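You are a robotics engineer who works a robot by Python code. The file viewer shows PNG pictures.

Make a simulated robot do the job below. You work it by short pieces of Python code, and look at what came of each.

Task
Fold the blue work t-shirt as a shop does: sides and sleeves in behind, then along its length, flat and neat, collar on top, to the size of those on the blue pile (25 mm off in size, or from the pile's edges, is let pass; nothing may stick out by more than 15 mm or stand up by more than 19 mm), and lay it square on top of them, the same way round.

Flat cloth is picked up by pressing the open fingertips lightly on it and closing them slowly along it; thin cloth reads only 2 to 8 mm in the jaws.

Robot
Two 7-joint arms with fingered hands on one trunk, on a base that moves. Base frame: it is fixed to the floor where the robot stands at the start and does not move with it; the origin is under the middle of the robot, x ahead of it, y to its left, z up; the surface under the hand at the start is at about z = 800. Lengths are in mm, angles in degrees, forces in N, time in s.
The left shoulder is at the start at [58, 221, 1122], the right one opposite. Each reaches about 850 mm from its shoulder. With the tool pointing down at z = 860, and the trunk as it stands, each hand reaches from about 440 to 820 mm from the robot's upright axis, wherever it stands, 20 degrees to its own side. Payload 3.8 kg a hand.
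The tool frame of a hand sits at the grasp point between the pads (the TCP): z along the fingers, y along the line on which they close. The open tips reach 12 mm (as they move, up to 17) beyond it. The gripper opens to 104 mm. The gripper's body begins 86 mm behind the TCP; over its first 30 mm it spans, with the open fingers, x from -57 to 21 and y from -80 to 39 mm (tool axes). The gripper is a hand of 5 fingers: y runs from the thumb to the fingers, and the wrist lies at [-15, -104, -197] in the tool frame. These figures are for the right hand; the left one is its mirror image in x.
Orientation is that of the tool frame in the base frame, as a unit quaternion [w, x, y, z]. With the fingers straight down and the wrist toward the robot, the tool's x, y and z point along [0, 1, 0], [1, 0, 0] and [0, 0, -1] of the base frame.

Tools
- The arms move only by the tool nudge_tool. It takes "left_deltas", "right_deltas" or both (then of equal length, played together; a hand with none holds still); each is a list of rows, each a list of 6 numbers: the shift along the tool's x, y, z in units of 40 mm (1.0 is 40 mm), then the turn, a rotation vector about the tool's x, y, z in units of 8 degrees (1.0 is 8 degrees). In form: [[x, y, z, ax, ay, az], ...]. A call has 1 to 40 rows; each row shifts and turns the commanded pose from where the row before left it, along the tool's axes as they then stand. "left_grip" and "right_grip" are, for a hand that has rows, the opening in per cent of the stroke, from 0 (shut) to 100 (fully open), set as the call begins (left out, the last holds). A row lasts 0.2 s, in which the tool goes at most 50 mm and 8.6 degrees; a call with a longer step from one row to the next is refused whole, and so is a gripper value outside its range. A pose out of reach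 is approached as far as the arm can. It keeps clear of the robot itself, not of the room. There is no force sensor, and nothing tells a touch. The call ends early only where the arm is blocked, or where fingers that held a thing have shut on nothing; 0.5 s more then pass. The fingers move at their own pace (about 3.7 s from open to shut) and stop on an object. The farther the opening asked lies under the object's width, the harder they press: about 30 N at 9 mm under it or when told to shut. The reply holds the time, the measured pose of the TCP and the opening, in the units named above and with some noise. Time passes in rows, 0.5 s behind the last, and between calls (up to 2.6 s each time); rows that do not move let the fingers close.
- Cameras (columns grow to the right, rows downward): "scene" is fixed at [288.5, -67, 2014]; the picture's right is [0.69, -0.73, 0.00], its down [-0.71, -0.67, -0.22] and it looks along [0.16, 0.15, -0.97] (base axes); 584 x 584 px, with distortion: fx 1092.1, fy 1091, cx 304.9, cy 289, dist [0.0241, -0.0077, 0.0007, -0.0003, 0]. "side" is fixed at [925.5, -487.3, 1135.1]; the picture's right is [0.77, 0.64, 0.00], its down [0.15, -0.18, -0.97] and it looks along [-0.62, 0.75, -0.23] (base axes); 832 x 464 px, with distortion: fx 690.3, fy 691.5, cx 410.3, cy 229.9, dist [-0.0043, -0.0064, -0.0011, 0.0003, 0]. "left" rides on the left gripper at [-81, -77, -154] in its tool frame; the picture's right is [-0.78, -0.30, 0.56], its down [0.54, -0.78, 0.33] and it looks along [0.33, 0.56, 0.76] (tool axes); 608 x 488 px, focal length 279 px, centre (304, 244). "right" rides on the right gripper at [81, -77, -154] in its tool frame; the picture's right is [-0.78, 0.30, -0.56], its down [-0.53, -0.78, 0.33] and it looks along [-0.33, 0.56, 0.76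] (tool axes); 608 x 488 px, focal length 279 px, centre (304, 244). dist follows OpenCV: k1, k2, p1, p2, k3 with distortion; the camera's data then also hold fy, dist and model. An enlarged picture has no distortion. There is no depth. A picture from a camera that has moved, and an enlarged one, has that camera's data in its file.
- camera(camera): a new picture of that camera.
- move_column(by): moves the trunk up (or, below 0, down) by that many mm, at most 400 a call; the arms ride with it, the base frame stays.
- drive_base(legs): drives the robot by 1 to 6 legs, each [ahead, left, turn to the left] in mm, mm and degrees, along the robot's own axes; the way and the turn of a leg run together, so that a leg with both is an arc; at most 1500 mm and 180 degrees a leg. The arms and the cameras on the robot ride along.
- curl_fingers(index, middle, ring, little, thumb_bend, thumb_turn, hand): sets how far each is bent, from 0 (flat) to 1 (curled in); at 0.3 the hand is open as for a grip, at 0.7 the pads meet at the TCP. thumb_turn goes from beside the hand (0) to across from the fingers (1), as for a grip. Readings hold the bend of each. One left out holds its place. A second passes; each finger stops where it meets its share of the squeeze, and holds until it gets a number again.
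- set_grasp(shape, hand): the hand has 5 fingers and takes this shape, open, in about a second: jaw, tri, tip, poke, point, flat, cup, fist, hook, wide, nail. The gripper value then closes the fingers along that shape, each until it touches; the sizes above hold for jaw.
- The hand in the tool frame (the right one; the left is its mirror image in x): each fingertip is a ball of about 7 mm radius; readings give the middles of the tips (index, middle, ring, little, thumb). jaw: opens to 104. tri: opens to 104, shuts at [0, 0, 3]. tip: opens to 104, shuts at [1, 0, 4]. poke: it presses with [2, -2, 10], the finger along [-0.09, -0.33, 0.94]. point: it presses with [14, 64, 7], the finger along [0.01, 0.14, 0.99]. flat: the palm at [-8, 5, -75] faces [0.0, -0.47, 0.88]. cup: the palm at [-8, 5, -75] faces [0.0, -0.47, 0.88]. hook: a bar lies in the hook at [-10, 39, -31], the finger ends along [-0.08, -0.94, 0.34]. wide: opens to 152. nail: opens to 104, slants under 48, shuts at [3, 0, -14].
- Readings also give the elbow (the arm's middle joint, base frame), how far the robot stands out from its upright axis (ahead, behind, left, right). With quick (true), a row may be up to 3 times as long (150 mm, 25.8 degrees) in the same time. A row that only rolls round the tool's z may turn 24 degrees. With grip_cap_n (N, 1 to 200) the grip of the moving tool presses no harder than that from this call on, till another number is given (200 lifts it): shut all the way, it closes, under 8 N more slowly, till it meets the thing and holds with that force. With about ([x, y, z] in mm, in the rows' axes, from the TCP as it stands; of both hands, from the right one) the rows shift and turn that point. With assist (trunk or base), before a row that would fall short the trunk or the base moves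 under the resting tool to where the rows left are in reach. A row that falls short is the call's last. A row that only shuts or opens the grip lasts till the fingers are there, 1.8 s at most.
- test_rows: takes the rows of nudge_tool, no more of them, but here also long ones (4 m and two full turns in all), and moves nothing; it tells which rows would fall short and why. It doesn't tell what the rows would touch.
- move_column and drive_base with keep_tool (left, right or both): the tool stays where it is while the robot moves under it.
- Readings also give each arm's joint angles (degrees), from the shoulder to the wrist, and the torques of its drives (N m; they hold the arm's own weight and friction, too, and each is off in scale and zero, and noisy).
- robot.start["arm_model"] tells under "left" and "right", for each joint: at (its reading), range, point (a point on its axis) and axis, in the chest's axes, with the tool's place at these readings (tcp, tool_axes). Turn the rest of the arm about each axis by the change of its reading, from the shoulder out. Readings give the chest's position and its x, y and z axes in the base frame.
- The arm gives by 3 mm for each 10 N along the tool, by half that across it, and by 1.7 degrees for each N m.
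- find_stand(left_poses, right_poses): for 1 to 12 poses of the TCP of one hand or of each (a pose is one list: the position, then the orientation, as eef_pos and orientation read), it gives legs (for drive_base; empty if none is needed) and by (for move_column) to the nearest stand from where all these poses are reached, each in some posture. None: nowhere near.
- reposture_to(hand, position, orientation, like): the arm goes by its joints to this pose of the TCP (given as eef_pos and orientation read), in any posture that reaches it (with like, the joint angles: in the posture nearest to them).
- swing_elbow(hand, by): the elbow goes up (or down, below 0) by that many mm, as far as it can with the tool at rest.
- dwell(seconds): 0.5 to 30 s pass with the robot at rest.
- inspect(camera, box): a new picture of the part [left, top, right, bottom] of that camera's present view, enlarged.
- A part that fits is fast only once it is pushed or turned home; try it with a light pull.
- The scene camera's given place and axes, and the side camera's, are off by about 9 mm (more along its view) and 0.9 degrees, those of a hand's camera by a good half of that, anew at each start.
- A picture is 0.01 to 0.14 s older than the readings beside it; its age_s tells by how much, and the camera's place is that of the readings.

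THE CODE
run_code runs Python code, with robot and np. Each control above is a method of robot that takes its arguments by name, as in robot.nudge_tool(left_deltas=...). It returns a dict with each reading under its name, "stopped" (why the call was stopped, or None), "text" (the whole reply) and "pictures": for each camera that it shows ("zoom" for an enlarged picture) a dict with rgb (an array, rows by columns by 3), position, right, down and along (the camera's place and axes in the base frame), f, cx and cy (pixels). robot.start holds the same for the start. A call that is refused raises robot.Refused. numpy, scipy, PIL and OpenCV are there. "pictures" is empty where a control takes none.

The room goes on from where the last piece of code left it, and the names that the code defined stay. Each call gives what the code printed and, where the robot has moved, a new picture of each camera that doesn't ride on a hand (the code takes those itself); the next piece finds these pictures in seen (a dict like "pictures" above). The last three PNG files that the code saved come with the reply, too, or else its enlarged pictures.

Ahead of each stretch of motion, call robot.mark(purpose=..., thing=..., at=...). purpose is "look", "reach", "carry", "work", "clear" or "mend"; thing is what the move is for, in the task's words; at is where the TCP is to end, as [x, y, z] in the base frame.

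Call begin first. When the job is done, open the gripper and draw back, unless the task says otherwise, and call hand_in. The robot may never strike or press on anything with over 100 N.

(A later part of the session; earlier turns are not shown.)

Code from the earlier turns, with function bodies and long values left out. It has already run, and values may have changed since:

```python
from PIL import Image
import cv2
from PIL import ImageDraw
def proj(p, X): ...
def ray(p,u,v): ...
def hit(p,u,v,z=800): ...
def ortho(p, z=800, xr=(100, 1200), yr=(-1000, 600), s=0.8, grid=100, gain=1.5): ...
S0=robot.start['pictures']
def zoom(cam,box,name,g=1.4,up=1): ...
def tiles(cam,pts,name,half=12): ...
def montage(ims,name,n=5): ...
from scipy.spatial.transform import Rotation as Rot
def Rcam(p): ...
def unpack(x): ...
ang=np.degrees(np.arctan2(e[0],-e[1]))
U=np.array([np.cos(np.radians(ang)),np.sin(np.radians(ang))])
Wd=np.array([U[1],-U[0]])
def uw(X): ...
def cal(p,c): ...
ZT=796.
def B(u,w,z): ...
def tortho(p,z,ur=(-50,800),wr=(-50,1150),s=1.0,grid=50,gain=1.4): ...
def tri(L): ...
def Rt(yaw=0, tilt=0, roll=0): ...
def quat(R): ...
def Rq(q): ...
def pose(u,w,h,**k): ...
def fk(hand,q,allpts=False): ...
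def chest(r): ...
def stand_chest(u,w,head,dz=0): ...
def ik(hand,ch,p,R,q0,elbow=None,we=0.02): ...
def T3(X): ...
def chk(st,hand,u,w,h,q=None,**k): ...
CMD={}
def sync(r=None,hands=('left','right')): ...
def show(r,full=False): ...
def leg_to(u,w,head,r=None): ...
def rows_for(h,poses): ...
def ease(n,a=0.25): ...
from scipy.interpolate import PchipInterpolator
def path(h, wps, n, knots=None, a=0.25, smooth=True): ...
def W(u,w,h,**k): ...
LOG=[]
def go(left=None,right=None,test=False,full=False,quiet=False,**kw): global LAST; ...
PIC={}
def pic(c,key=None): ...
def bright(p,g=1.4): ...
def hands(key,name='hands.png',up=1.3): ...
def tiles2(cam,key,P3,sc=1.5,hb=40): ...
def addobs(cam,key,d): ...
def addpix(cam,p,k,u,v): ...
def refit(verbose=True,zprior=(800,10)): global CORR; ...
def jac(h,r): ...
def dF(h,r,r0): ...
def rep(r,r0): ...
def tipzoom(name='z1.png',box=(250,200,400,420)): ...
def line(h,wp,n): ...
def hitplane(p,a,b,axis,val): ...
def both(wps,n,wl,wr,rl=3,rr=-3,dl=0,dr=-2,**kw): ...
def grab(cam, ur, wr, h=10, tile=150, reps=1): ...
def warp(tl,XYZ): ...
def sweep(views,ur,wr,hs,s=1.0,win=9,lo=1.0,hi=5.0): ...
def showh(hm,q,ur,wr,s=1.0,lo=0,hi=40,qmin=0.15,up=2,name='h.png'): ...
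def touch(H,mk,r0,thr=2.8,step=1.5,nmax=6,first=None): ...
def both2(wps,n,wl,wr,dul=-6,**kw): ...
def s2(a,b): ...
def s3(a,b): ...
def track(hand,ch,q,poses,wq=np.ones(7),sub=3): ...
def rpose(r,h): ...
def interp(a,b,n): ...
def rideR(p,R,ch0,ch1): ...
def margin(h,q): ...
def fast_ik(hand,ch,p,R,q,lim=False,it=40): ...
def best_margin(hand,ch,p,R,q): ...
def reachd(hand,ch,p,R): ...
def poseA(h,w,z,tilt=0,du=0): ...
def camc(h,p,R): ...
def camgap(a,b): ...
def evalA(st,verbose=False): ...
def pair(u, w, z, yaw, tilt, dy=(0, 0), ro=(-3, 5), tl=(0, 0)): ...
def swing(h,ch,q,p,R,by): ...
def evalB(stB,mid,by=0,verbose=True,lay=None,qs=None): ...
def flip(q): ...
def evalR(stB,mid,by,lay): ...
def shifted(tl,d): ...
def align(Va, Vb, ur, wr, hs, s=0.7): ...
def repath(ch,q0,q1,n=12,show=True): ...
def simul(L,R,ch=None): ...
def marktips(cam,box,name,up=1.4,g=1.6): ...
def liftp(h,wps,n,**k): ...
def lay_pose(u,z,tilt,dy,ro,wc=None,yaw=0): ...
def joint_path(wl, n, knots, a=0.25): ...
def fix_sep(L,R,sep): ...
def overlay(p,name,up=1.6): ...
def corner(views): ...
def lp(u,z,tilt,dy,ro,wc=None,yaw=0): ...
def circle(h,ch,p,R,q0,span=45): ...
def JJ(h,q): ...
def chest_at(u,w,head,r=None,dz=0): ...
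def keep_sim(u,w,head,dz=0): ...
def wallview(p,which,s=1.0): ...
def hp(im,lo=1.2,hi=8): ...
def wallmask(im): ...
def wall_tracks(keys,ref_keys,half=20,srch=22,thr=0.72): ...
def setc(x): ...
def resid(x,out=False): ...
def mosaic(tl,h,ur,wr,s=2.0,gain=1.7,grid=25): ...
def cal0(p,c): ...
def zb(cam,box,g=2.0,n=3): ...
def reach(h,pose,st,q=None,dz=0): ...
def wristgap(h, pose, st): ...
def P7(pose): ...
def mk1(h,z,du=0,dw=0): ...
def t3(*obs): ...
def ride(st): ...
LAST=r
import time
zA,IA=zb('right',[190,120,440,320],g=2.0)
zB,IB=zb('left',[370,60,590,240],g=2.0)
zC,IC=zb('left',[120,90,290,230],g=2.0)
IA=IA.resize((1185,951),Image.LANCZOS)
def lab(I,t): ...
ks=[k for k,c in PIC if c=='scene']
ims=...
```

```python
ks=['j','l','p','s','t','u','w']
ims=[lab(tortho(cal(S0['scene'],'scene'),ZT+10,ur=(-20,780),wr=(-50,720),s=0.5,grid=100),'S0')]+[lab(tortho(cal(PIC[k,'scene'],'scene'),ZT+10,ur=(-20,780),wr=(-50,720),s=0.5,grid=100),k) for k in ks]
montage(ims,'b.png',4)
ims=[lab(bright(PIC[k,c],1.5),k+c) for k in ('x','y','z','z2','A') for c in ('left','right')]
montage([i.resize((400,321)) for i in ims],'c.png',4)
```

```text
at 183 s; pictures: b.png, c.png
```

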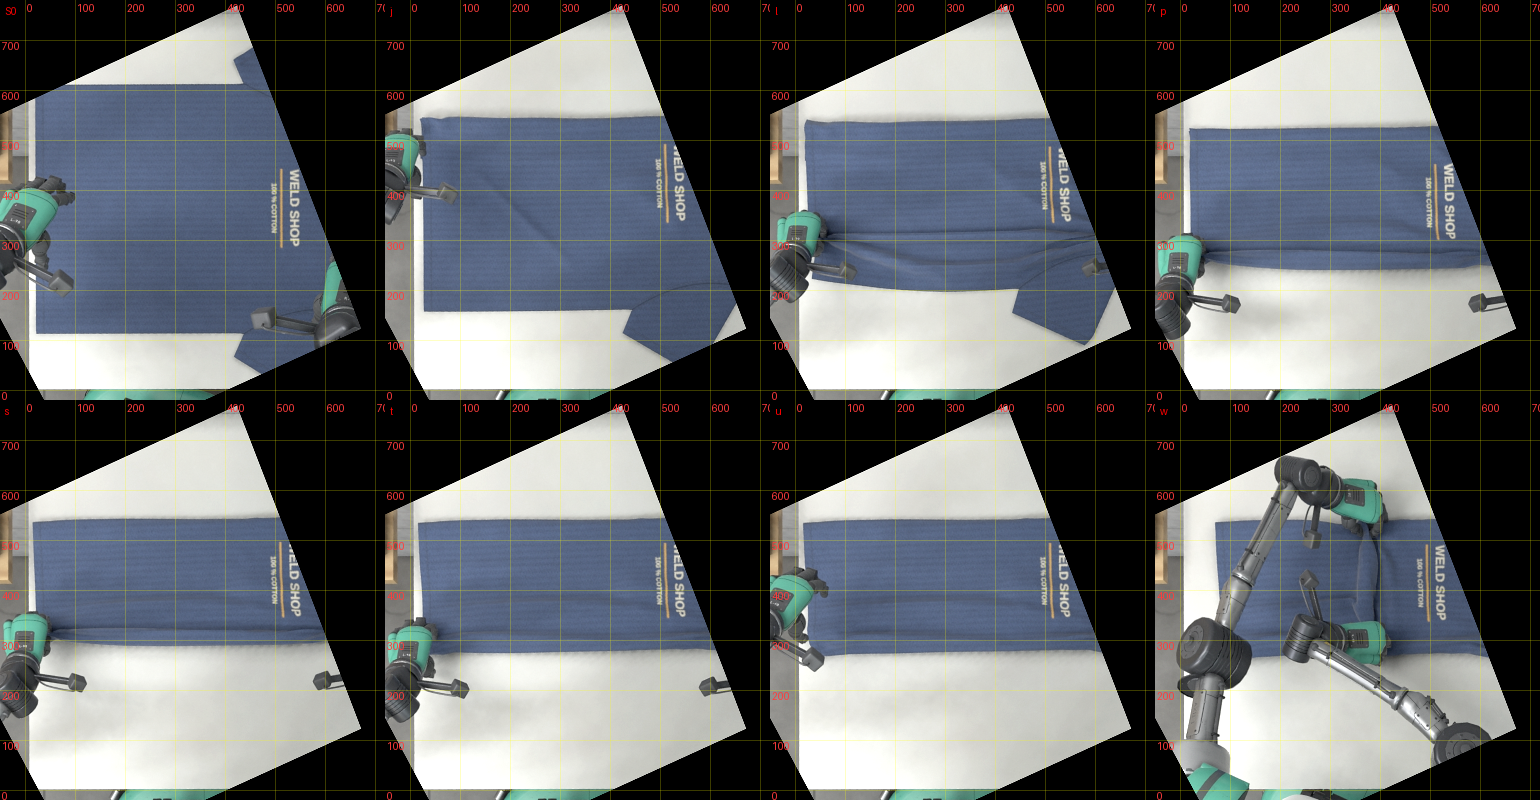

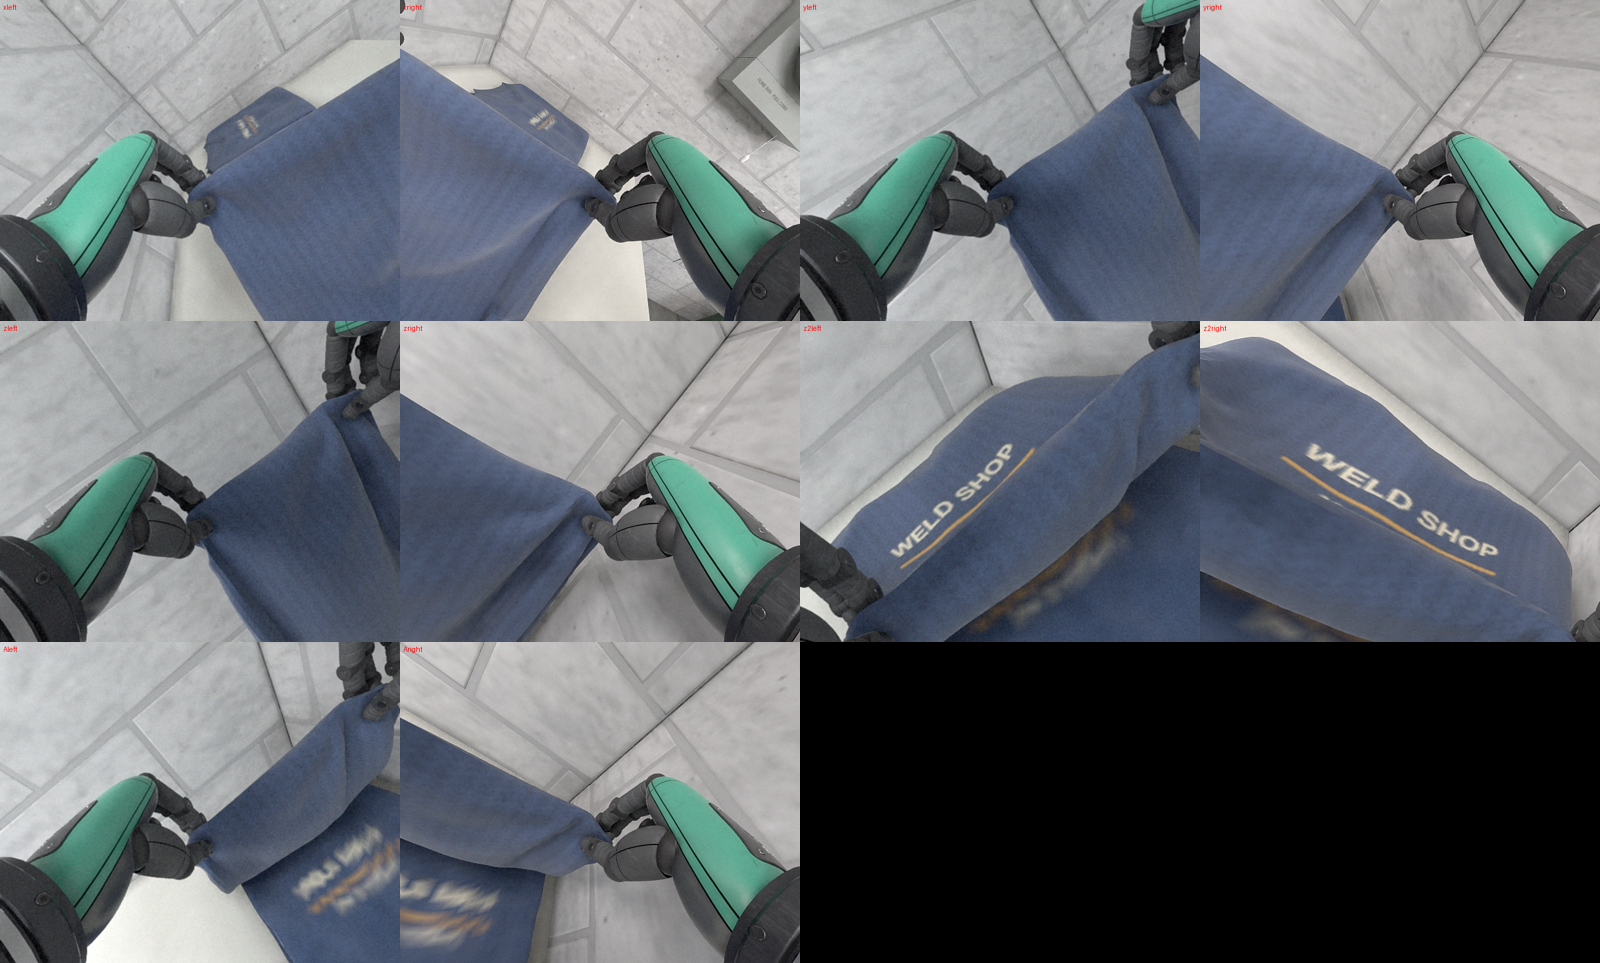

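```python
import scipy.sparse as sp
from scipy.spatial import cKDTree
class Cloth:
    def __init__(s,f0=135,slope=0,Lb=14,c=20000,shear=0.15,mu_c=0.6,mu_t=0.4,da=250/30,db=14.0,t=3.0):
        poly=np.array([(-1,-1),(251,-1),(251,415),(300,395),(385,560),(215,635),(75,675),(-1,660)],'f4')
        na,nb=48,50; idx=-np.ones((na+1,nb+1),int); cells=[(i,j) for i in range(na) for j in range(nb) if cv2.pointPolygonTest(poly,((i+.5)*da,(j+.5)*db),False)>0]
        m=[]; mass=[]
        for i,j in cells:
            for p,q in ((i,j),(i+1,j),(i,j+1),(i+1,j+1)):
                if idx[p,q]<0: idx[p,q]=len(m); m.append((p*da,q*db)); mass.append(0)
                mass[idx[p,q]]+=da*db/4
        s.m=np.array(m); s.mass=np.array(mass); s.idx=idx; n=len(m); s.n=n; s.da,s.db,s.t=da,db,t
        E={}; T=[]; rows=[]; K=c*c
        def add(p,q,k): E[min(p,q),max(p,q)]=E.get((min(p,q),max(p,q)),0)+k
        for i,j in cells:
            A,B_,C,D=idx[i,j],idx[i+1,j],idx[i,j+1],idx[i+1,j+1]
            add(A,B_,K*db/da/2); add(C,D,K*db/da/2); add(A,C,K*da/db/2); add(B_,D,K*da/db/2)
            if (i+j)%2: add(A,D,K*shear); T+=[(A,B_,D),(A,D,C)]
            else: add(B_,C,K*shear); T+=[(A,B_,C),(B_,D,C)]
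            rows.append(([A,B_,C,D],np.array([1,-1,-1,1])*2**.5/da/db))
        sym=[]
        for i in range(na+1):
            for j in range(nb+1):
                if idx[i,j]<0: continue
                if 0<i<na and min(idx[i-1,j],idx[i+1,j])>=0: rows.append(([idx[i-1,j],idx[i,j],idx[i+1,j]],np.array([1,-2,1])/da/da))
                if 0<j<nb and min(idx[i,j-1],idx[i,j+1])>=0: rows.append(([idx[i,j-1],idx[i,j],idx[i,j+1]],np.array([1,-2,1])/db/db))
                if i==0: sym.append(([idx[0,j],idx[1,j]],np.array([-2,2])/da/da/2**.5))
        def mat(rows): return sp.csr_matrix((np.concatenate([v for _,v in rows]),(np.concatenate([[k]*len(c_) for k,(c_,_) in enumerate(rows)]),np.concatenate([c_ for c_,_ in rows]))),shape=(len(rows),n))
        Bs=9810*Lb**3*da*db; D=mat(rows); s.Q=(D.T@D*Bs).tocsr().astype('f8'); D=mat(sym); s.Qs=(D.T@D*Bs).tocsr()
        e=np.array(list(E)); s.k=np.array(list(E.values())); s.D=mat([([p,q],np.array([-1.,1])) for p,q in e]); s.Dt=s.D.T.tocsr(); s.l0=np.linalg.norm(s.D@s.m,axis=1)
        s.T=np.array(T); s.tm=s.m[s.T].mean(1); s.c0=np.where(s.m[:,0]==0)[0]; s.mu_c,s.mu_t=mu_c,mu_t; s.dt=0.55*da/c
        nn=np.array([1,-slope])/np.hypot(1,slope); sd=(s.m-[f0,336])@nn; r=4.; base=s.m-sd[:,None]*nn; L=np.pi*r/2
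        th=np.clip((sd+L)/r,0,np.pi); off=np.where(sd<-L,sd,np.where(sd>L,-sd,-L+r*np.sin(th)))
        s.x=np.c_[base+off[:,None]*nn,t/2+r+r*np.cos(th)]; s.v=0*s.x; s.pins=np.array([],int); s.ns=0; s.sd=sd
    def detect(s):
        x=s.x; P=x[s.T]; tr=cKDTree(P.mean(1)); M=cKDTree(x).sparse_distance_matrix(tr,11.5,output_type='ndarray'); i,j=M['i'],M['j']
        ok=np.linalg.norm(s.m[i]-s.tm[j],axis=1)>21; i,j=i[ok],j[ok]
        e1=P[:,1]-P[:,0]; e2=P[:,2]-P[:,0]; N=np.cross(e1,e2); a2=np.linalg.norm(N,axis=1)[:,None]; N/=a2; g1=np.cross(e2,N)/a2; g2=np.cross(N,e1)/a2
        d=x[i]-P[j,0]; b1=(d*g1[j]).sum(1); b2=(d*g2[j]).sum(1); h=(d*N[j]).sum(1)
        ok=(b1>-.03)&(b2>-.03)&(b1+b2<1.03)&(abs(h)<s.t+3); i,j,b1,b2,h=i[ok],j[ok],b1[ok],b2[ok],h[ok]; k=len(i)
        s.C=sp.csr_matrix((np.c_[np.ones(k),b1+b2-1,-b1,-b2].ravel(),np.c_[i,s.T[j]].ravel(),np.arange(k+1)*4),shape=(k,s.n)); s.Ct=s.C.T; s.N=N[j]*np.sign(h)[:,None]; s.cm=s.mass[i]
    def run(s,T,move=None,damp=6):
        n=int(T/s.dt); dt=s.dt; im=1/np.maximum(s.mass,s.da*s.db*0.7)[:,None]; p0=s.x[s.pins].copy()
        for k in range(n):
            if s.ns%16==0: s.detect()
            s.ns+=1; x,v=s.x,s.v
            d=s.D@x; l=np.sqrt(np.einsum('ij,ij->i',d,d)); F=-(s.Dt@(d*(s.k*(1-s.l0/l))[:,None]))-s.Q@x; F[:,1:]-=s.Qs@x[:,1:]; F[:,2]-=9810*s.mass
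            if len(s.N):
                pen=s.t-np.einsum('ij,ij->i',s.C@x,s.N); vr=s.C@v; vn=np.einsum('ij,ij->i',vr,s.N); fn=np.maximum(s.cm*(1.5e5*pen-150*vn),0)*(pen>0); vt=vr-vn[:,None]*s.N
                ft=np.minimum(s.mu_c*fn/(np.sqrt(np.einsum('ij,ij->i',vt,vt))+1e-6),0.15*s.cm/dt); F+=s.Ct@(fn[:,None]*s.N-ft[:,None]*vt)
            v+=dt*F*im; v*=1-damp*dt
            g=np.where(x[:,2]+dt*v[:,2]<s.t/2)[0]; dv=(s.t/2-x[g,2])/dt-v[g,2]; v[g,2]+=dv; v[g,:2]*=np.maximum(0,1-s.mu_t*dv/(np.hypot(v[g,0],v[g,1])+1e-9))[:,None]
            v[s.c0,0]=0
            if len(s.pins): v[s.pins]=(p0+(move((k+1)/n) if move else 0)-x[s.pins])/dt
            x+=dt*v
    def pinch(s,d,flap=True):
        j=24; row=s.idx[:31,j]; X=s.x[row]; ia=X[:,0].argmax(); xe=X[ia,0]-d
        p=[row[abs(X[:ia,0]-xe).argmin()]]
        if flap: p.append(row[ia+abs(X[ia:,0]-s.x[p[0],0]).argmin()])
        s.pins=np.array(p)
    def widths(s,bs=(14,170,336,490,560,630)):
        return [round(float(s.x[[k for k in s.idx[:,int(round(b/s.db))] if k>=0],0].max())) for b in bs]
    def img(s,sc=0.9):
        I=Image.new('RGB',(1000,420),'white'); D=ImageDraw.Draw(I); P=s.x[s.T]; N=np.cross(P[:,1]-P[:,0],P[:,2]-P[:,0]); N/=np.linalg.norm(N,axis=1)[:,None]; y0=s.x[:,1].min()
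        for (a,b,c,sg,ox,oy) in ((0,1,2,1,120,0),(0,1,2,-1,400,0),(0,2,1,1,680,0),(1,2,0,1,860,0)):
            for k in np.argsort(sg*P[:,:,c].mean(1)):
                g=0.35+0.65*abs(N[k,c]); col=(80,110,200) if s.sd[s.T[k,0]]<0 else (210,120,80)
                D.polygon([(ox+(p[a]-(y0 if a==1 else 0))*sc,410-(p[b]-(y0 if b==1 else 0))*sc) for p in P[k]],fill=tuple(int(g*q) for q in col))
        return I
t0=time.time(); cl=Cloth(f0=139); print(cl.n,cl.dt); cl.run(0.4); print(time.time()-t0,cl.widths(),cl.x[:,2].max())
import os; print(os.cpu_count())
```

```text
1660 0.0002291666666666667
1.6879050731658936 [141, 141, 140, 139, 139, 139] 7.995230590860519
2
at 183 s; pictures: none, as the robot has not moved
```

```python
def sm(t): return t*t*(3-2*t)
LAYP=PchipInterpolator([0,0.45,0.7,0.95,1],np.array([(0,0,0),(0,-80,-194),(0,-160,-262),(0,-248,-329),(0,-262,-337)],float))
def trial(d=25,flap=True,**k):
    c=Cloth(**k); c.run(0.3); w0=c.widths(); c.pinch(d,flap); z0=c.x[c.pins[0],2]
    c.run(1.5,lambda t:np.array([0,0,(369-z0)*sm(t)])); c.run(1.2); w1=c.widths(); i1=c.img()
    c.run(2.2,lambda t:LAYP(sm(t))); c.pins=np.array([],int); c.run(0.5); w2=c.widths()
    return c,(w0,w1,w2,round(float(c.x[:,2].max()))),(i1,c.img())
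t0=time.time(); cl,res_,ims=trial(25,f0=135); print(res_,time.time()-t0); montage(list(ims),'a.png',1)
```

```text
([132, 133, 132, 133, 133, 133], [140, 138, 133, 148, 156, 165], [140, 150, 137, 160, 175, 171], 36) 20.433785438537598
at 183 s; pictures: a.png
```

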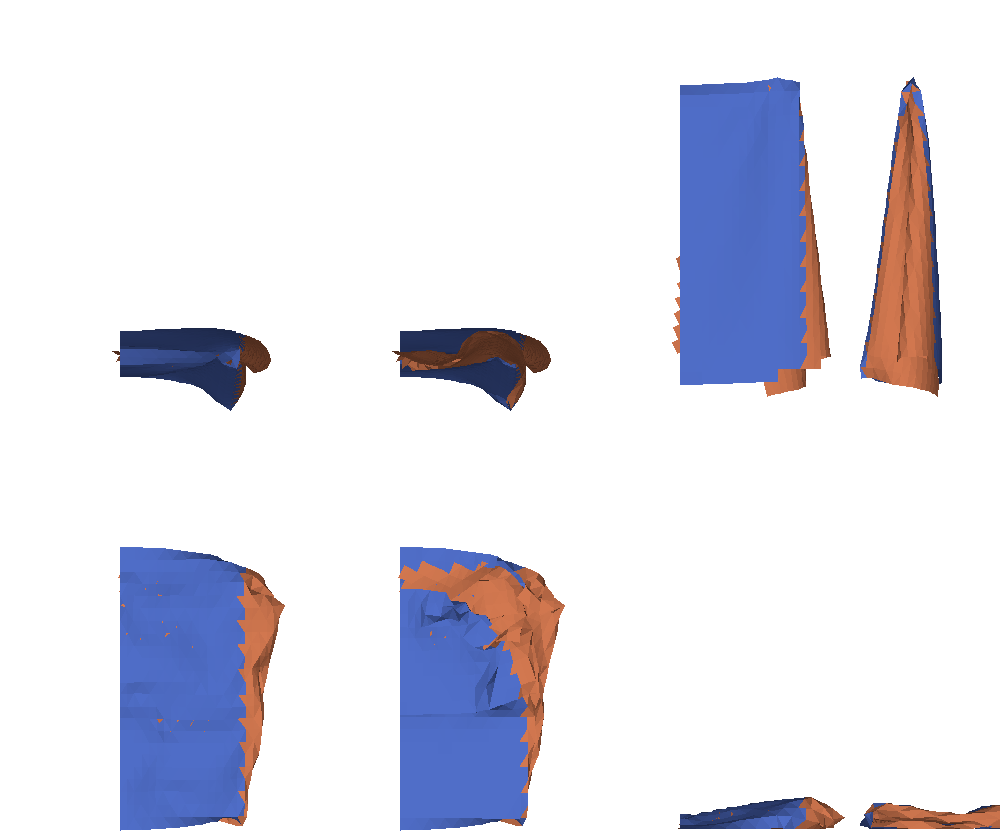

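```python
out=[]
for nm,kw in (('d25 taper',dict(d=25,f0=129,slope=-0.05)),('d58',dict(d=58,f0=135)),('d80',dict(d=80,f0=135)),('d58 noflap',dict(d=58,f0=135,flap=False))):
    t0=time.time(); cl,res_,ims=trial(**kw); print(nm,res_,round(time.time()-t0)); out+= [lab(i.resize((750,315)),nm) for i in ims]
montage(out,'a.png',2)
```

```text
d25 taper ([143, 135, 126, 119, 116, 114], [153, 140, 108, 148, 163, 178], [159, 149, 108, 164, 170, 175], 45) 20
d58 ([132, 133, 132, 133, 133, 133], [130, 131, 75, 125, 134, 129], [126, 132, 67, 126, 122, 118], 44) 22
d80 ([132, 133, 132, 133, 133, 133], [106, 105, 89, 86, 88, 88], [90, 107, 132, 120, 114, 104], 48) 22
d58 noflap ([132, 133, 132, 133, 133, 133], [149, 127, 75, 126, 143, 160], [151, 143, 75, 132, 148, 175], 53) 20
at 183 s; pictures: a.png
```

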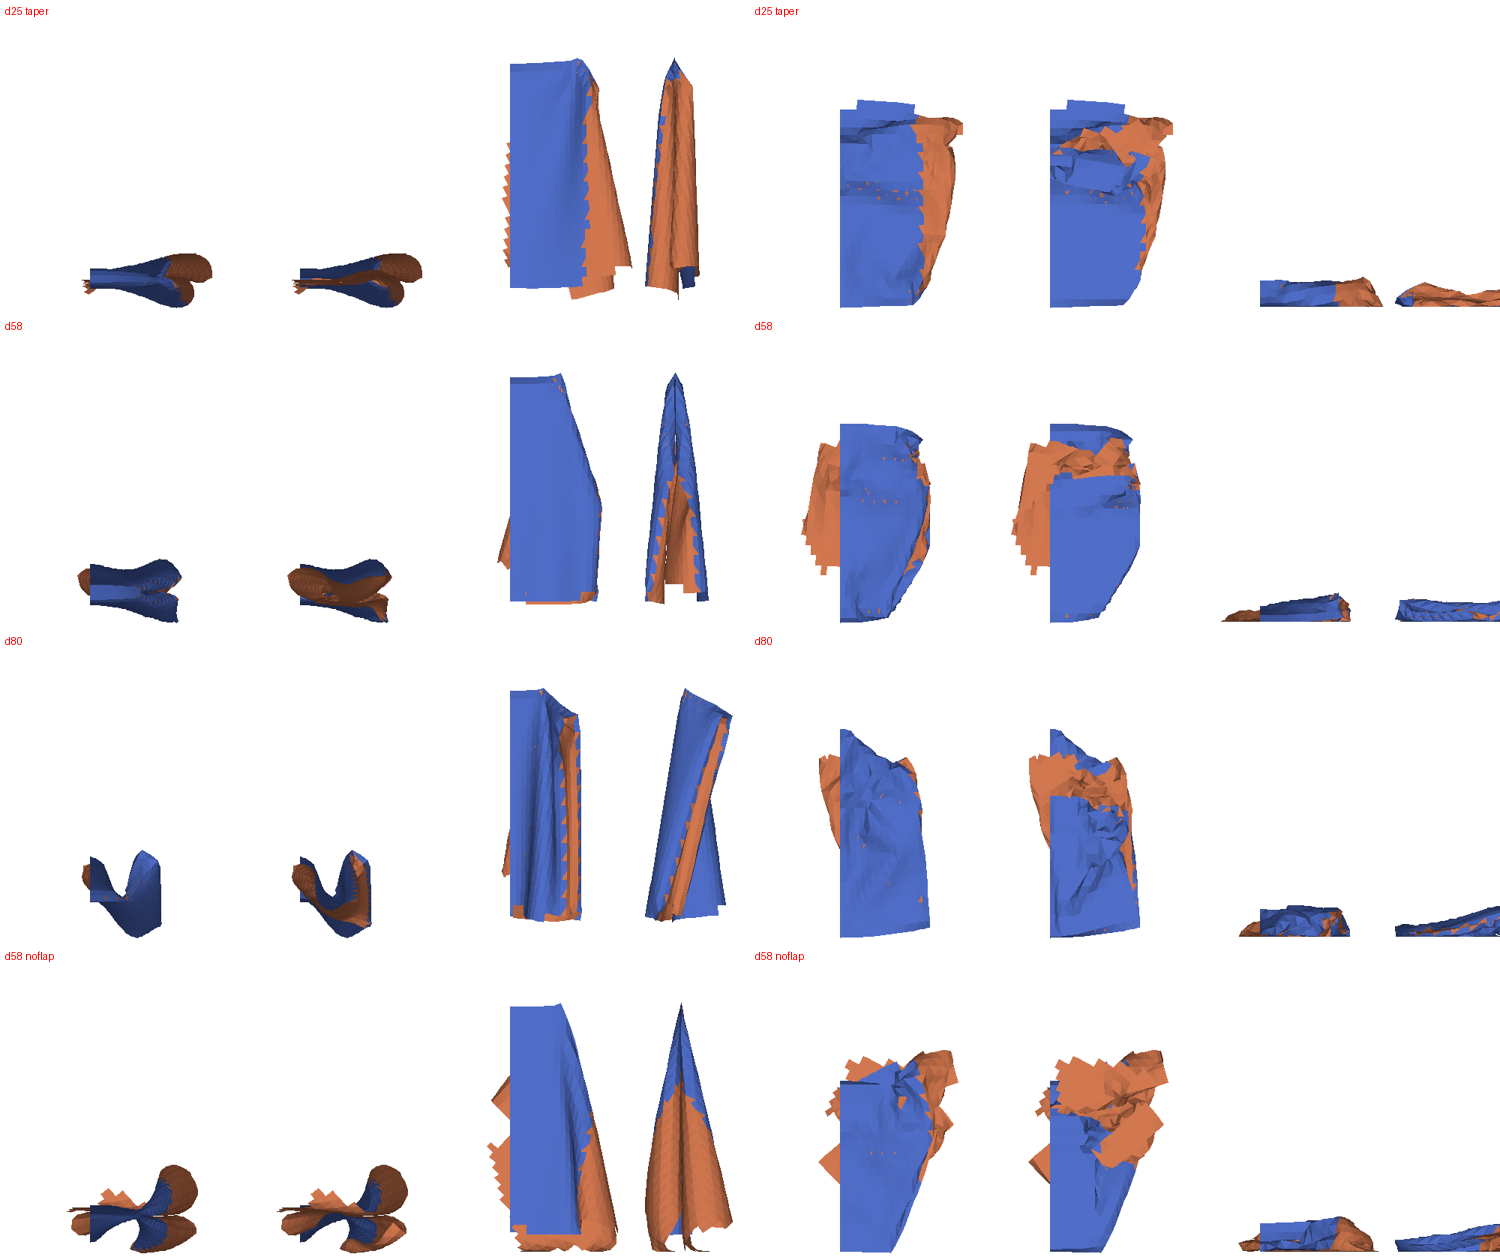

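```python
def pinch2(s,d,g=2,jm=24,flap=True,cols=(0,1)):
    P=[];tg=[]
    for sg in (-1,1):
        row=s.idx[:31,jm+sg*g]; X=s.x[row]; ia=X[:,0].argmax(); xe=X[ia,0]-d; i0=abs(X[:ia,0]-xe).argmin()
        for c_ in cols:
            p=row[i0+c_]; P.append(p); tg.append([s.x[p,0],jm*s.db+sg*5.0,s.x[p,2]+3])
            if flap:
                q=row[ia+abs(X[ia:,0]-s.x[p,0]).argmin()]; P.append(q); tg.append([s.x[q,0],jm*s.db+sg*1.7,s.x[p,2]+3])
    s.pins=np.array(P); dl=np.array(tg)-s.x[s.pins]
    mid=np.array([k for k in s.idx[:31,jm]]); s.v[mid,2]+=150
    s.run(0.6,lambda t:dl*sm(t))
    return s.x[s.pins[0],0]
def trial2(d=25,flap=True,lay=True,g=2,**k):
    c=Cloth(**k); c.run(0.3); w0=c.widths(); xp=pinch2(c,d,g=g,flap=flap); z0=c.x[c.pins[0],2]
    c.run(1.8,lambda t:np.array([0,0,(369-z0)*sm(t)])); c.run(1.2); w1=c.widths(); i1=c.img()
    if lay:
        c.run(2.5,lambda t:LAYP(sm(t))); c.pins=np.array([],int); c.run(0.5)
    return c,(round(w0[2]-xp),w0,w1,c.widths(),round(float(c.x[:,2].max()))),(i1,c.img())
out=[]
for nm,kw in (('d25',dict(d=29)),('d40',dict(d=44)),('d50',dict(d=53)),('d60',dict(d=62))):
    t0=time.time(); cl,res_,ims=trial2(f0=135,**kw); print(nm,res_,round(time.time()-t0)); out+= [lab(i.resize((750,315)),nm) for i in ims]
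montage(out,'a.png',2)
```

```text
d25 (32, [132, 133, 132, 133, 133, 133], [133, 132, 133, 133, 134, 136], [136, 149, 133, 145, 147, 149], 40) 24
d40 (41, [132, 133, 132, 133, 133, 133], [132, 130, 132, 134, 136, 138], [126, 125, 134, 144, 150, 146], 38) 24
d50 (49, [132, 133, 132, 133, 133, 133], [133, 130, 126, 131, 131, 130], [110, 134, 127, 139, 131, 140], 45) 23
d60 (66, [132, 133, 132, 133, 133, 133], [126, 125, 132, 127, 126, 125], [121, 129, 133, 136, 126, 137], 39) 25
at 183 s; pictures: a.png
```

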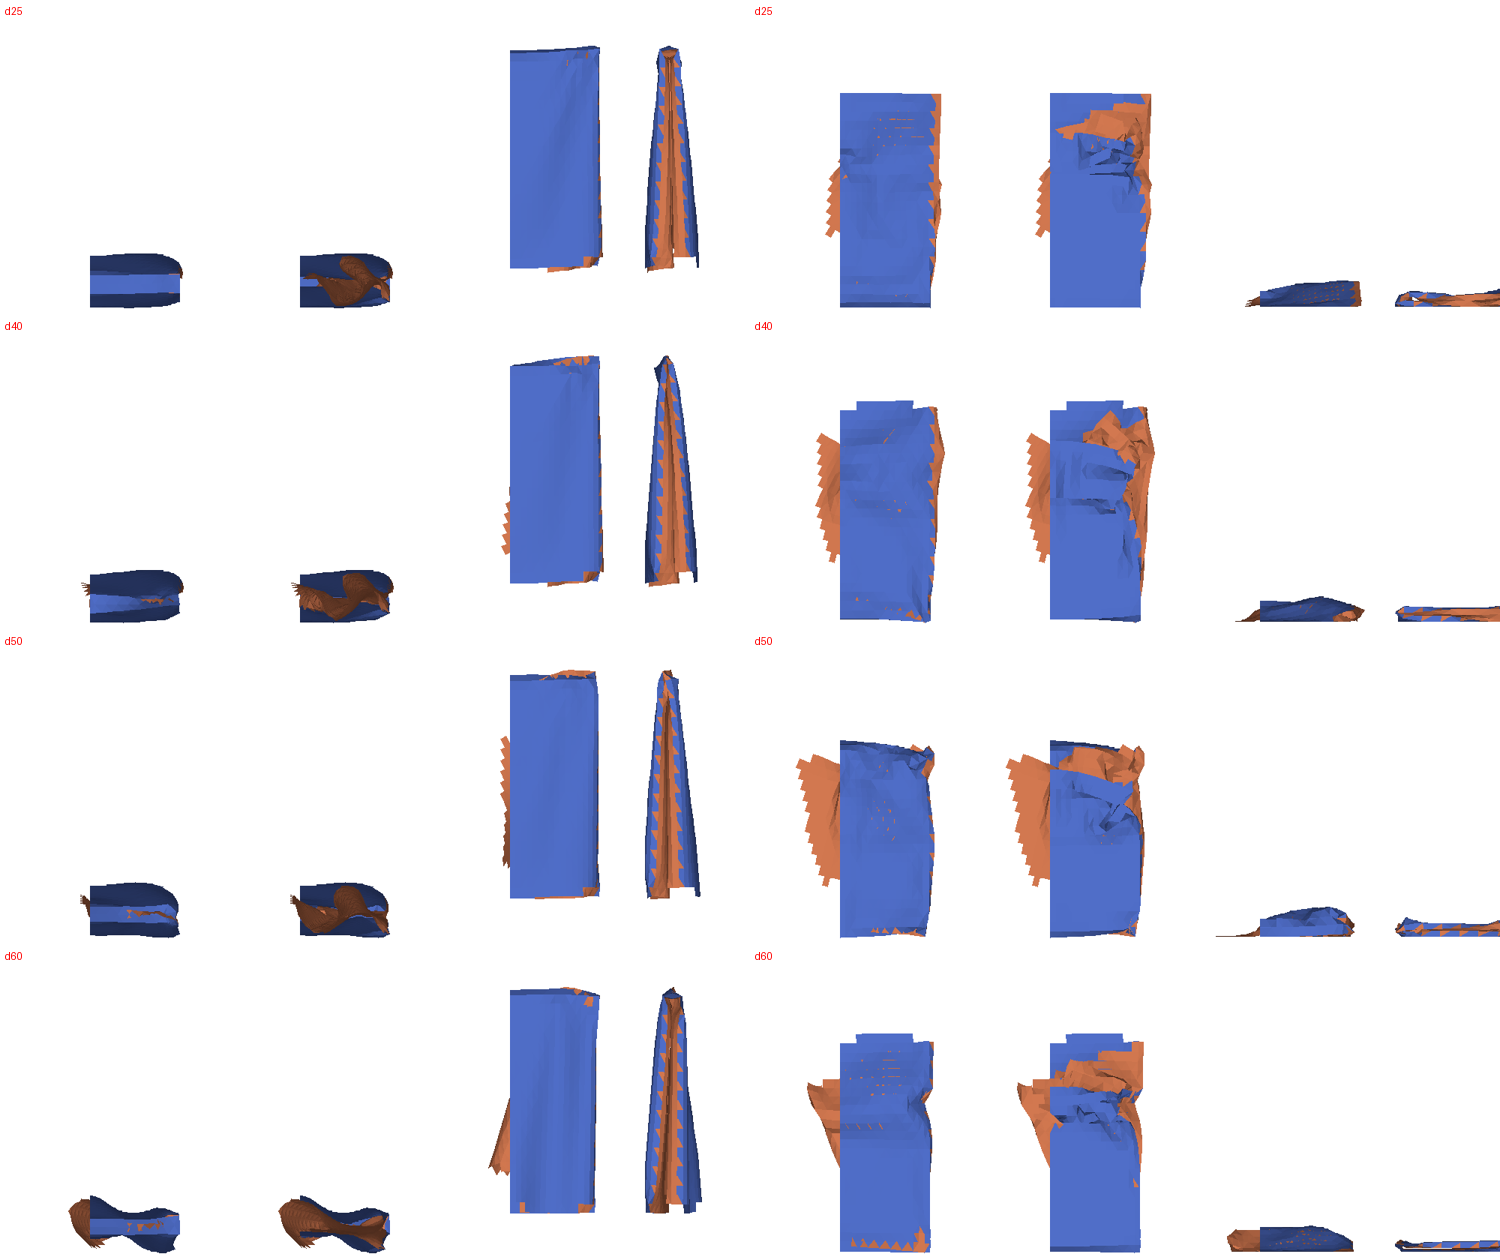

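```python
def trial3(d=25,flap=True,lay=False,g=2,cols=(0,),**k):
    c=Cloth(**k); c.run(0.25); w0=c.widths(); xp=pinch2(c,d,g=g,flap=flap,cols=cols); z0=c.x[c.pins[0],2]
    c.run(1.5,lambda t:np.array([0,0,(369-z0)*sm(t)])); c.run(1.3); w1=c.widths(); i1=c.img()
    if lay:
        c.run(2.5,lambda t:LAYP(sm(t))); c.pins=np.array([],int); c.run(0.5)
    return c,(round(w0[2]-xp),w1,c.widths() if lay else None),(i1,c.img())
out=[]
for sh in (0.15,0.02):
  for d in (24,40,49,57):
    t0=time.time(); cl,res_,ims=trial3(d=d,f0=135,shear=sh); print(sh,d,res_,round(time.time()-t0)); out+= [lab(ims[0].resize((750,315)),f'{sh} {d}')]
montage(out,'a.png',2)
```

```text
0.15 24 (24, [134, 132, 135, 139, 146, 155], None) 13
0.15 40 (41, [132, 130, 122, 134, 143, 152], None) 13
0.15 49 (49, [131, 128, 123, 128, 127, 126], None) 12
0.15 57 (57, [128, 125, 123, 120, 125, 130], None) 13
0.02 24 (24, [159, 138, 126, 138, 150, 168], None) 13
0.02 40 (41, [137, 130, 123, 131, 133, 137], None) 13
0.02 49 (49, [124, 126, 131, 130, 135, 140], None) 13
0.02 57 (57, [119, 124, 128, 131, 131, 124], None) 12
at 183 s; pictures: a.png
```

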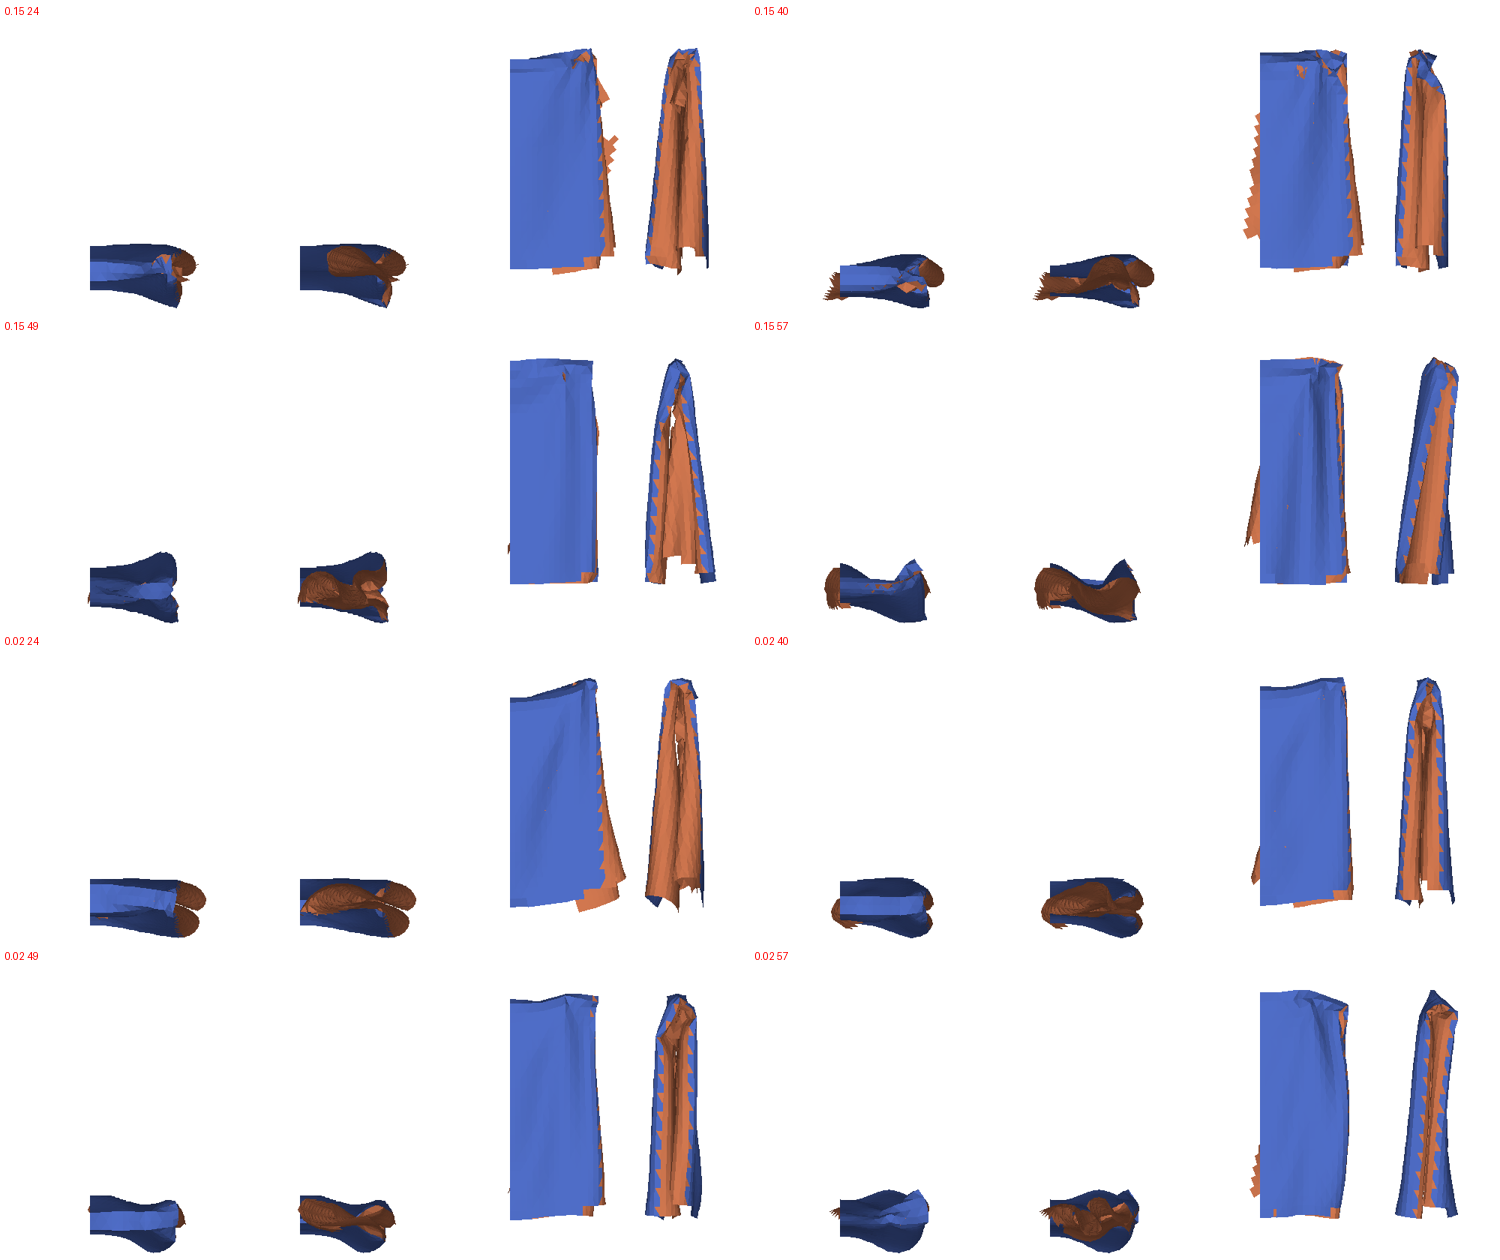

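```python
ur=(-120,160); wr=(720,980)
Va=grab('left',ur,wr,h=15,tile=100,reps=3); Vb=grab('right',ur,wr,h=15,tile=150,reps=2)
montage([mosaic(Va,15,ur,wr,s=2.8,gain=2.2),mosaic(Vb,15,ur,wr,s=2.8,gain=2.2)],'a.png',2)
for h in ('left','right'): print(h,T3(cal(pic(h),h)['position']))
```

```text
left [-13.7 727.8 314.7]
right [-108.8  823.   213.9]
at 183 s; pictures: a.png
```

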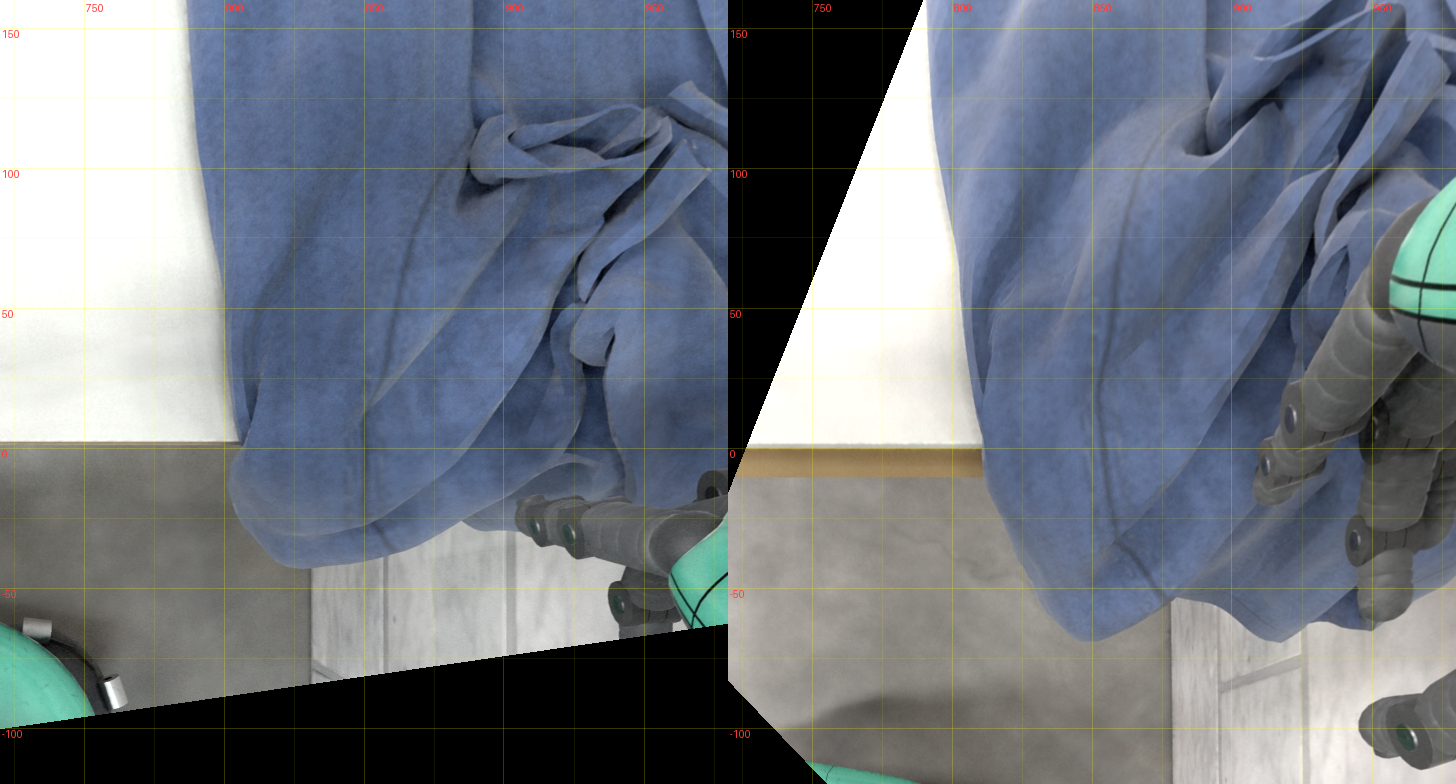

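```python
ur=(-90,110); wr=(770,950)
Va=grab('left',ur,wr,h=0,tile=85,reps=4); Vb=grab('right',ur,wr,h=0,tile=130,reps=3)
Vb2=align(Va,Vb,ur,wr,np.arange(-60,50,3.),s=0.8)
hm,q,_=sweep([Va,Vb2],ur,wr,np.arange(-80,55,1.5),s=1.3,win=6)
I=showh(hm,q,ur,wr,s=1.3,lo=-60,hi=45,up=3,qmin=0.2)
# seam's end and the tongue's corner, seen in both
kk=608/1185
def t3b(*obs):
    X,e=tri([(cal(z,c),x*kk,y*kk) for z,c,x,y in obs]); return T3(X),np.round(e,1)
print('seam kink1',t3b((zA,'right',490,142),(zB,'left',550,672)))
print('seam kink2',t3b((zA,'right',312,378),(zB,'left',822,690)))
print('seam end',t3b((zA,'right',298,560),(zB,'left',912,635)))
```

```text
offset -5.0 [0.35, 0.34, 0.32, 0.3, 0.29, 0.28, 0.27, 0.27, 0.28, 0.28, 0.28]
seam kink1 (array([ 13.5, 848.5,  24.4]), array([2.4, 2.4]))
seam kink2 (array([-27. , 859.8,  -1.7]), array([2.4, 2.4]))
seam end (array([-40.6, 889.9, -41.3]), array([3.3, 3.3]))
at 183 s; pictures: h.png
```

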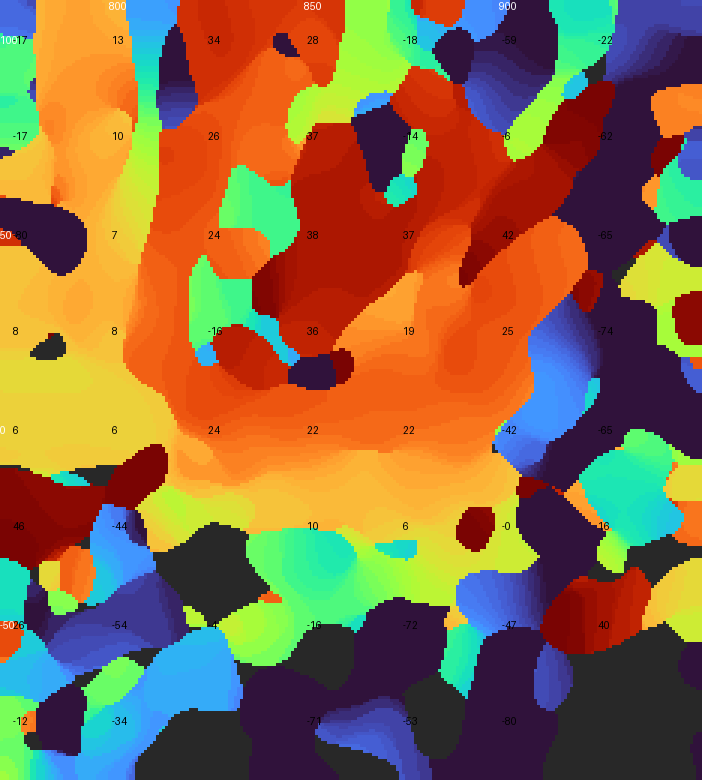

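```python
def unride(st,pose):
    c,Rc=chest_at(*st); c0,R0=chest(LAST); p,R=pose
    return (c0+R0@Rc.T@(p-c),R0@Rc.T@R)
S1=(-188,535,-26)
aL=unride(S1,W(445,745,165,yaw=-68)); aR=unride(S1,W(170,900,250,yaw=-5,tilt=10))
print(T3(aL[0]),T3(aR[0]))
L=path('left',[aL],14); R=path('right',[W(-40,895,150,yaw=np.degrees(np.arctan2(-CMD['right'][1][:2,1]@Wd,CMD['right'][1][:2,1]@U))*0.6+4,tilt=-8),aR],14)
print('R now',Rot.from_matrix(Rt().T@CMD['right'][1]).as_euler('ZXY',degrees=True))
o=simul(L,R); print('cam gap',min(camgap(a,b) for a,b in zip(L,R)))
go(L,R,test=True)
for yaw in (-60,-70,-80):
    o_=reach('left',W(488,783,48,yaw=yaw),S1,q=o['left'][-1][0]); print(yaw,o_[0].round(),round(o_[1],1),o_[2].round(),round(wristgap('left',W(488,783,48,yaw=yaw),S1)))
print(leg_to(*S1)); print({k:v for k,v in LAST.items() if 'stand' in k or 'out' in k})
```

```text
[314.2 560.  165. ] [ 93.3 785.6 250. ]
R now [-7.33770538 19.32038259 -8.1354987 ]
left max err 0.2 min margin 26 end q [ 84.  29. -58.  73.  72. -71.  -5.] elbow [ 24. 260. 271.] max elbow w 325
right max err 0.3 min margin 2 end q [  50.   34.  -12.  130.   48. -104.   22.] elbow [-181.  955.  159.] max elbow w 977
cam gap 169.55448278859043
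every row is in reach
left fingertips at the last pose, as now bent (base frame): [[636.0, -170.0, 958.0], [645.0, -156.0, 958.0], [654.0, -141.0, 962.0], [663.0, -131.0, 974.0], [585.0, -131.0, 958.0]]
right fingertips at the last pose, as now bent (base frame): [[524.0, -398.0, 1055.0], [491.0, -437.0, 1045.0], [514.0, -442.0, 1052.0], [521.0, -455.0, 1064.0], [452.0, -447.0, 1039.0]]
-60 [ 79.  17. -62.  50.  66. -56.  -7.] 0.2 [234. 435. 241.] 587
-70 [ 80.  14. -60.  43.  74. -58. -25.] 0.0 [233. 448. 247.] 599
-80 [ 83.  10. -57.  31.  80. -62. -43.] 0.0 [228. 472. 259.] 613
[156.90423668230738, 50.528753739893915, -16.192103271333806]
{'stands out': [530.0, 390.0, 340.0, 440.0]}
at 183 s; pictures: scene, side
```

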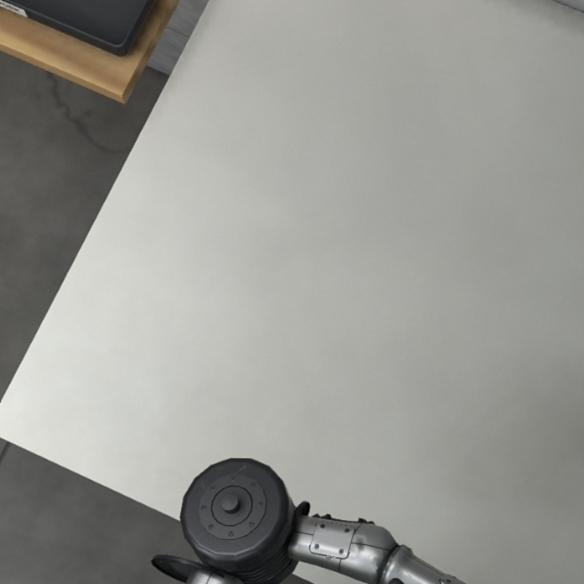

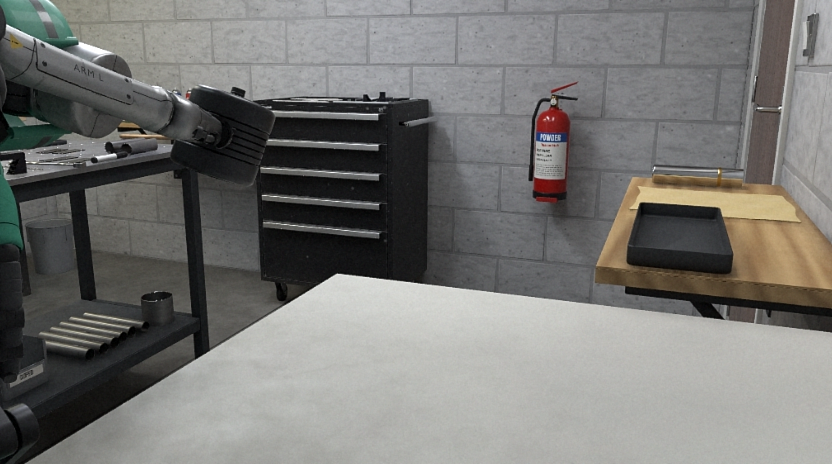

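```python
for tl,hh,uu,ww,yw in ((25,230,220,900,-8),(30,220,250,910,-12),(20,200,230,900,-10)):
    aR=unride(S1,W(uu,ww,hh,yaw=yw,tilt=tl))
    R=path('right',[W(-25,900,125,yaw=7,tilt=0,roll=-4),aR],14)
    print(T3(aR[0])); o=simul(None,R); print('cam gap',min(camgap(a,b) for a,b in zip(L,R)),[round(x[2][1]) for x in o['right']])
```

```text
[141.3 771.6 230. ]
right max err 2.8 min margin 1 end q [ 35.  14.  -7. 133.  23. -92.   6.] elbow [-197.  861.   84.] max elbow w 905
cam gap 170.18086055540854 [905, 903, 899, 895, 894, 895, 894, 893, 890, 884, 877, 870, 863, 861]
[172.9 772.9 220. ]
right max err 3.8 min margin 1 end q [ 33.  12.  -9. 130.  15. -82.   7.] elbow [-206.  848.   74.] max elbow w 905
cam gap 169.96895443320335 [905, 903, 899, 896, 895, 893, 891, 889, 884, 877, 868, 858, 851, 848]
[150.9 768.8 200. ]
right max err 2.3 min margin 1 end q [ 35.  14. -10. 129.  20. -92.   8.] elbow [-197.  860.   83.] max elbow w 905
cam gap 170.1404830758471 [905, 904, 901, 897, 894, 895, 896, 894, 891, 885, 878, 869, 862, 860]
at 183 s; pictures: none, as the robot has not moved
```

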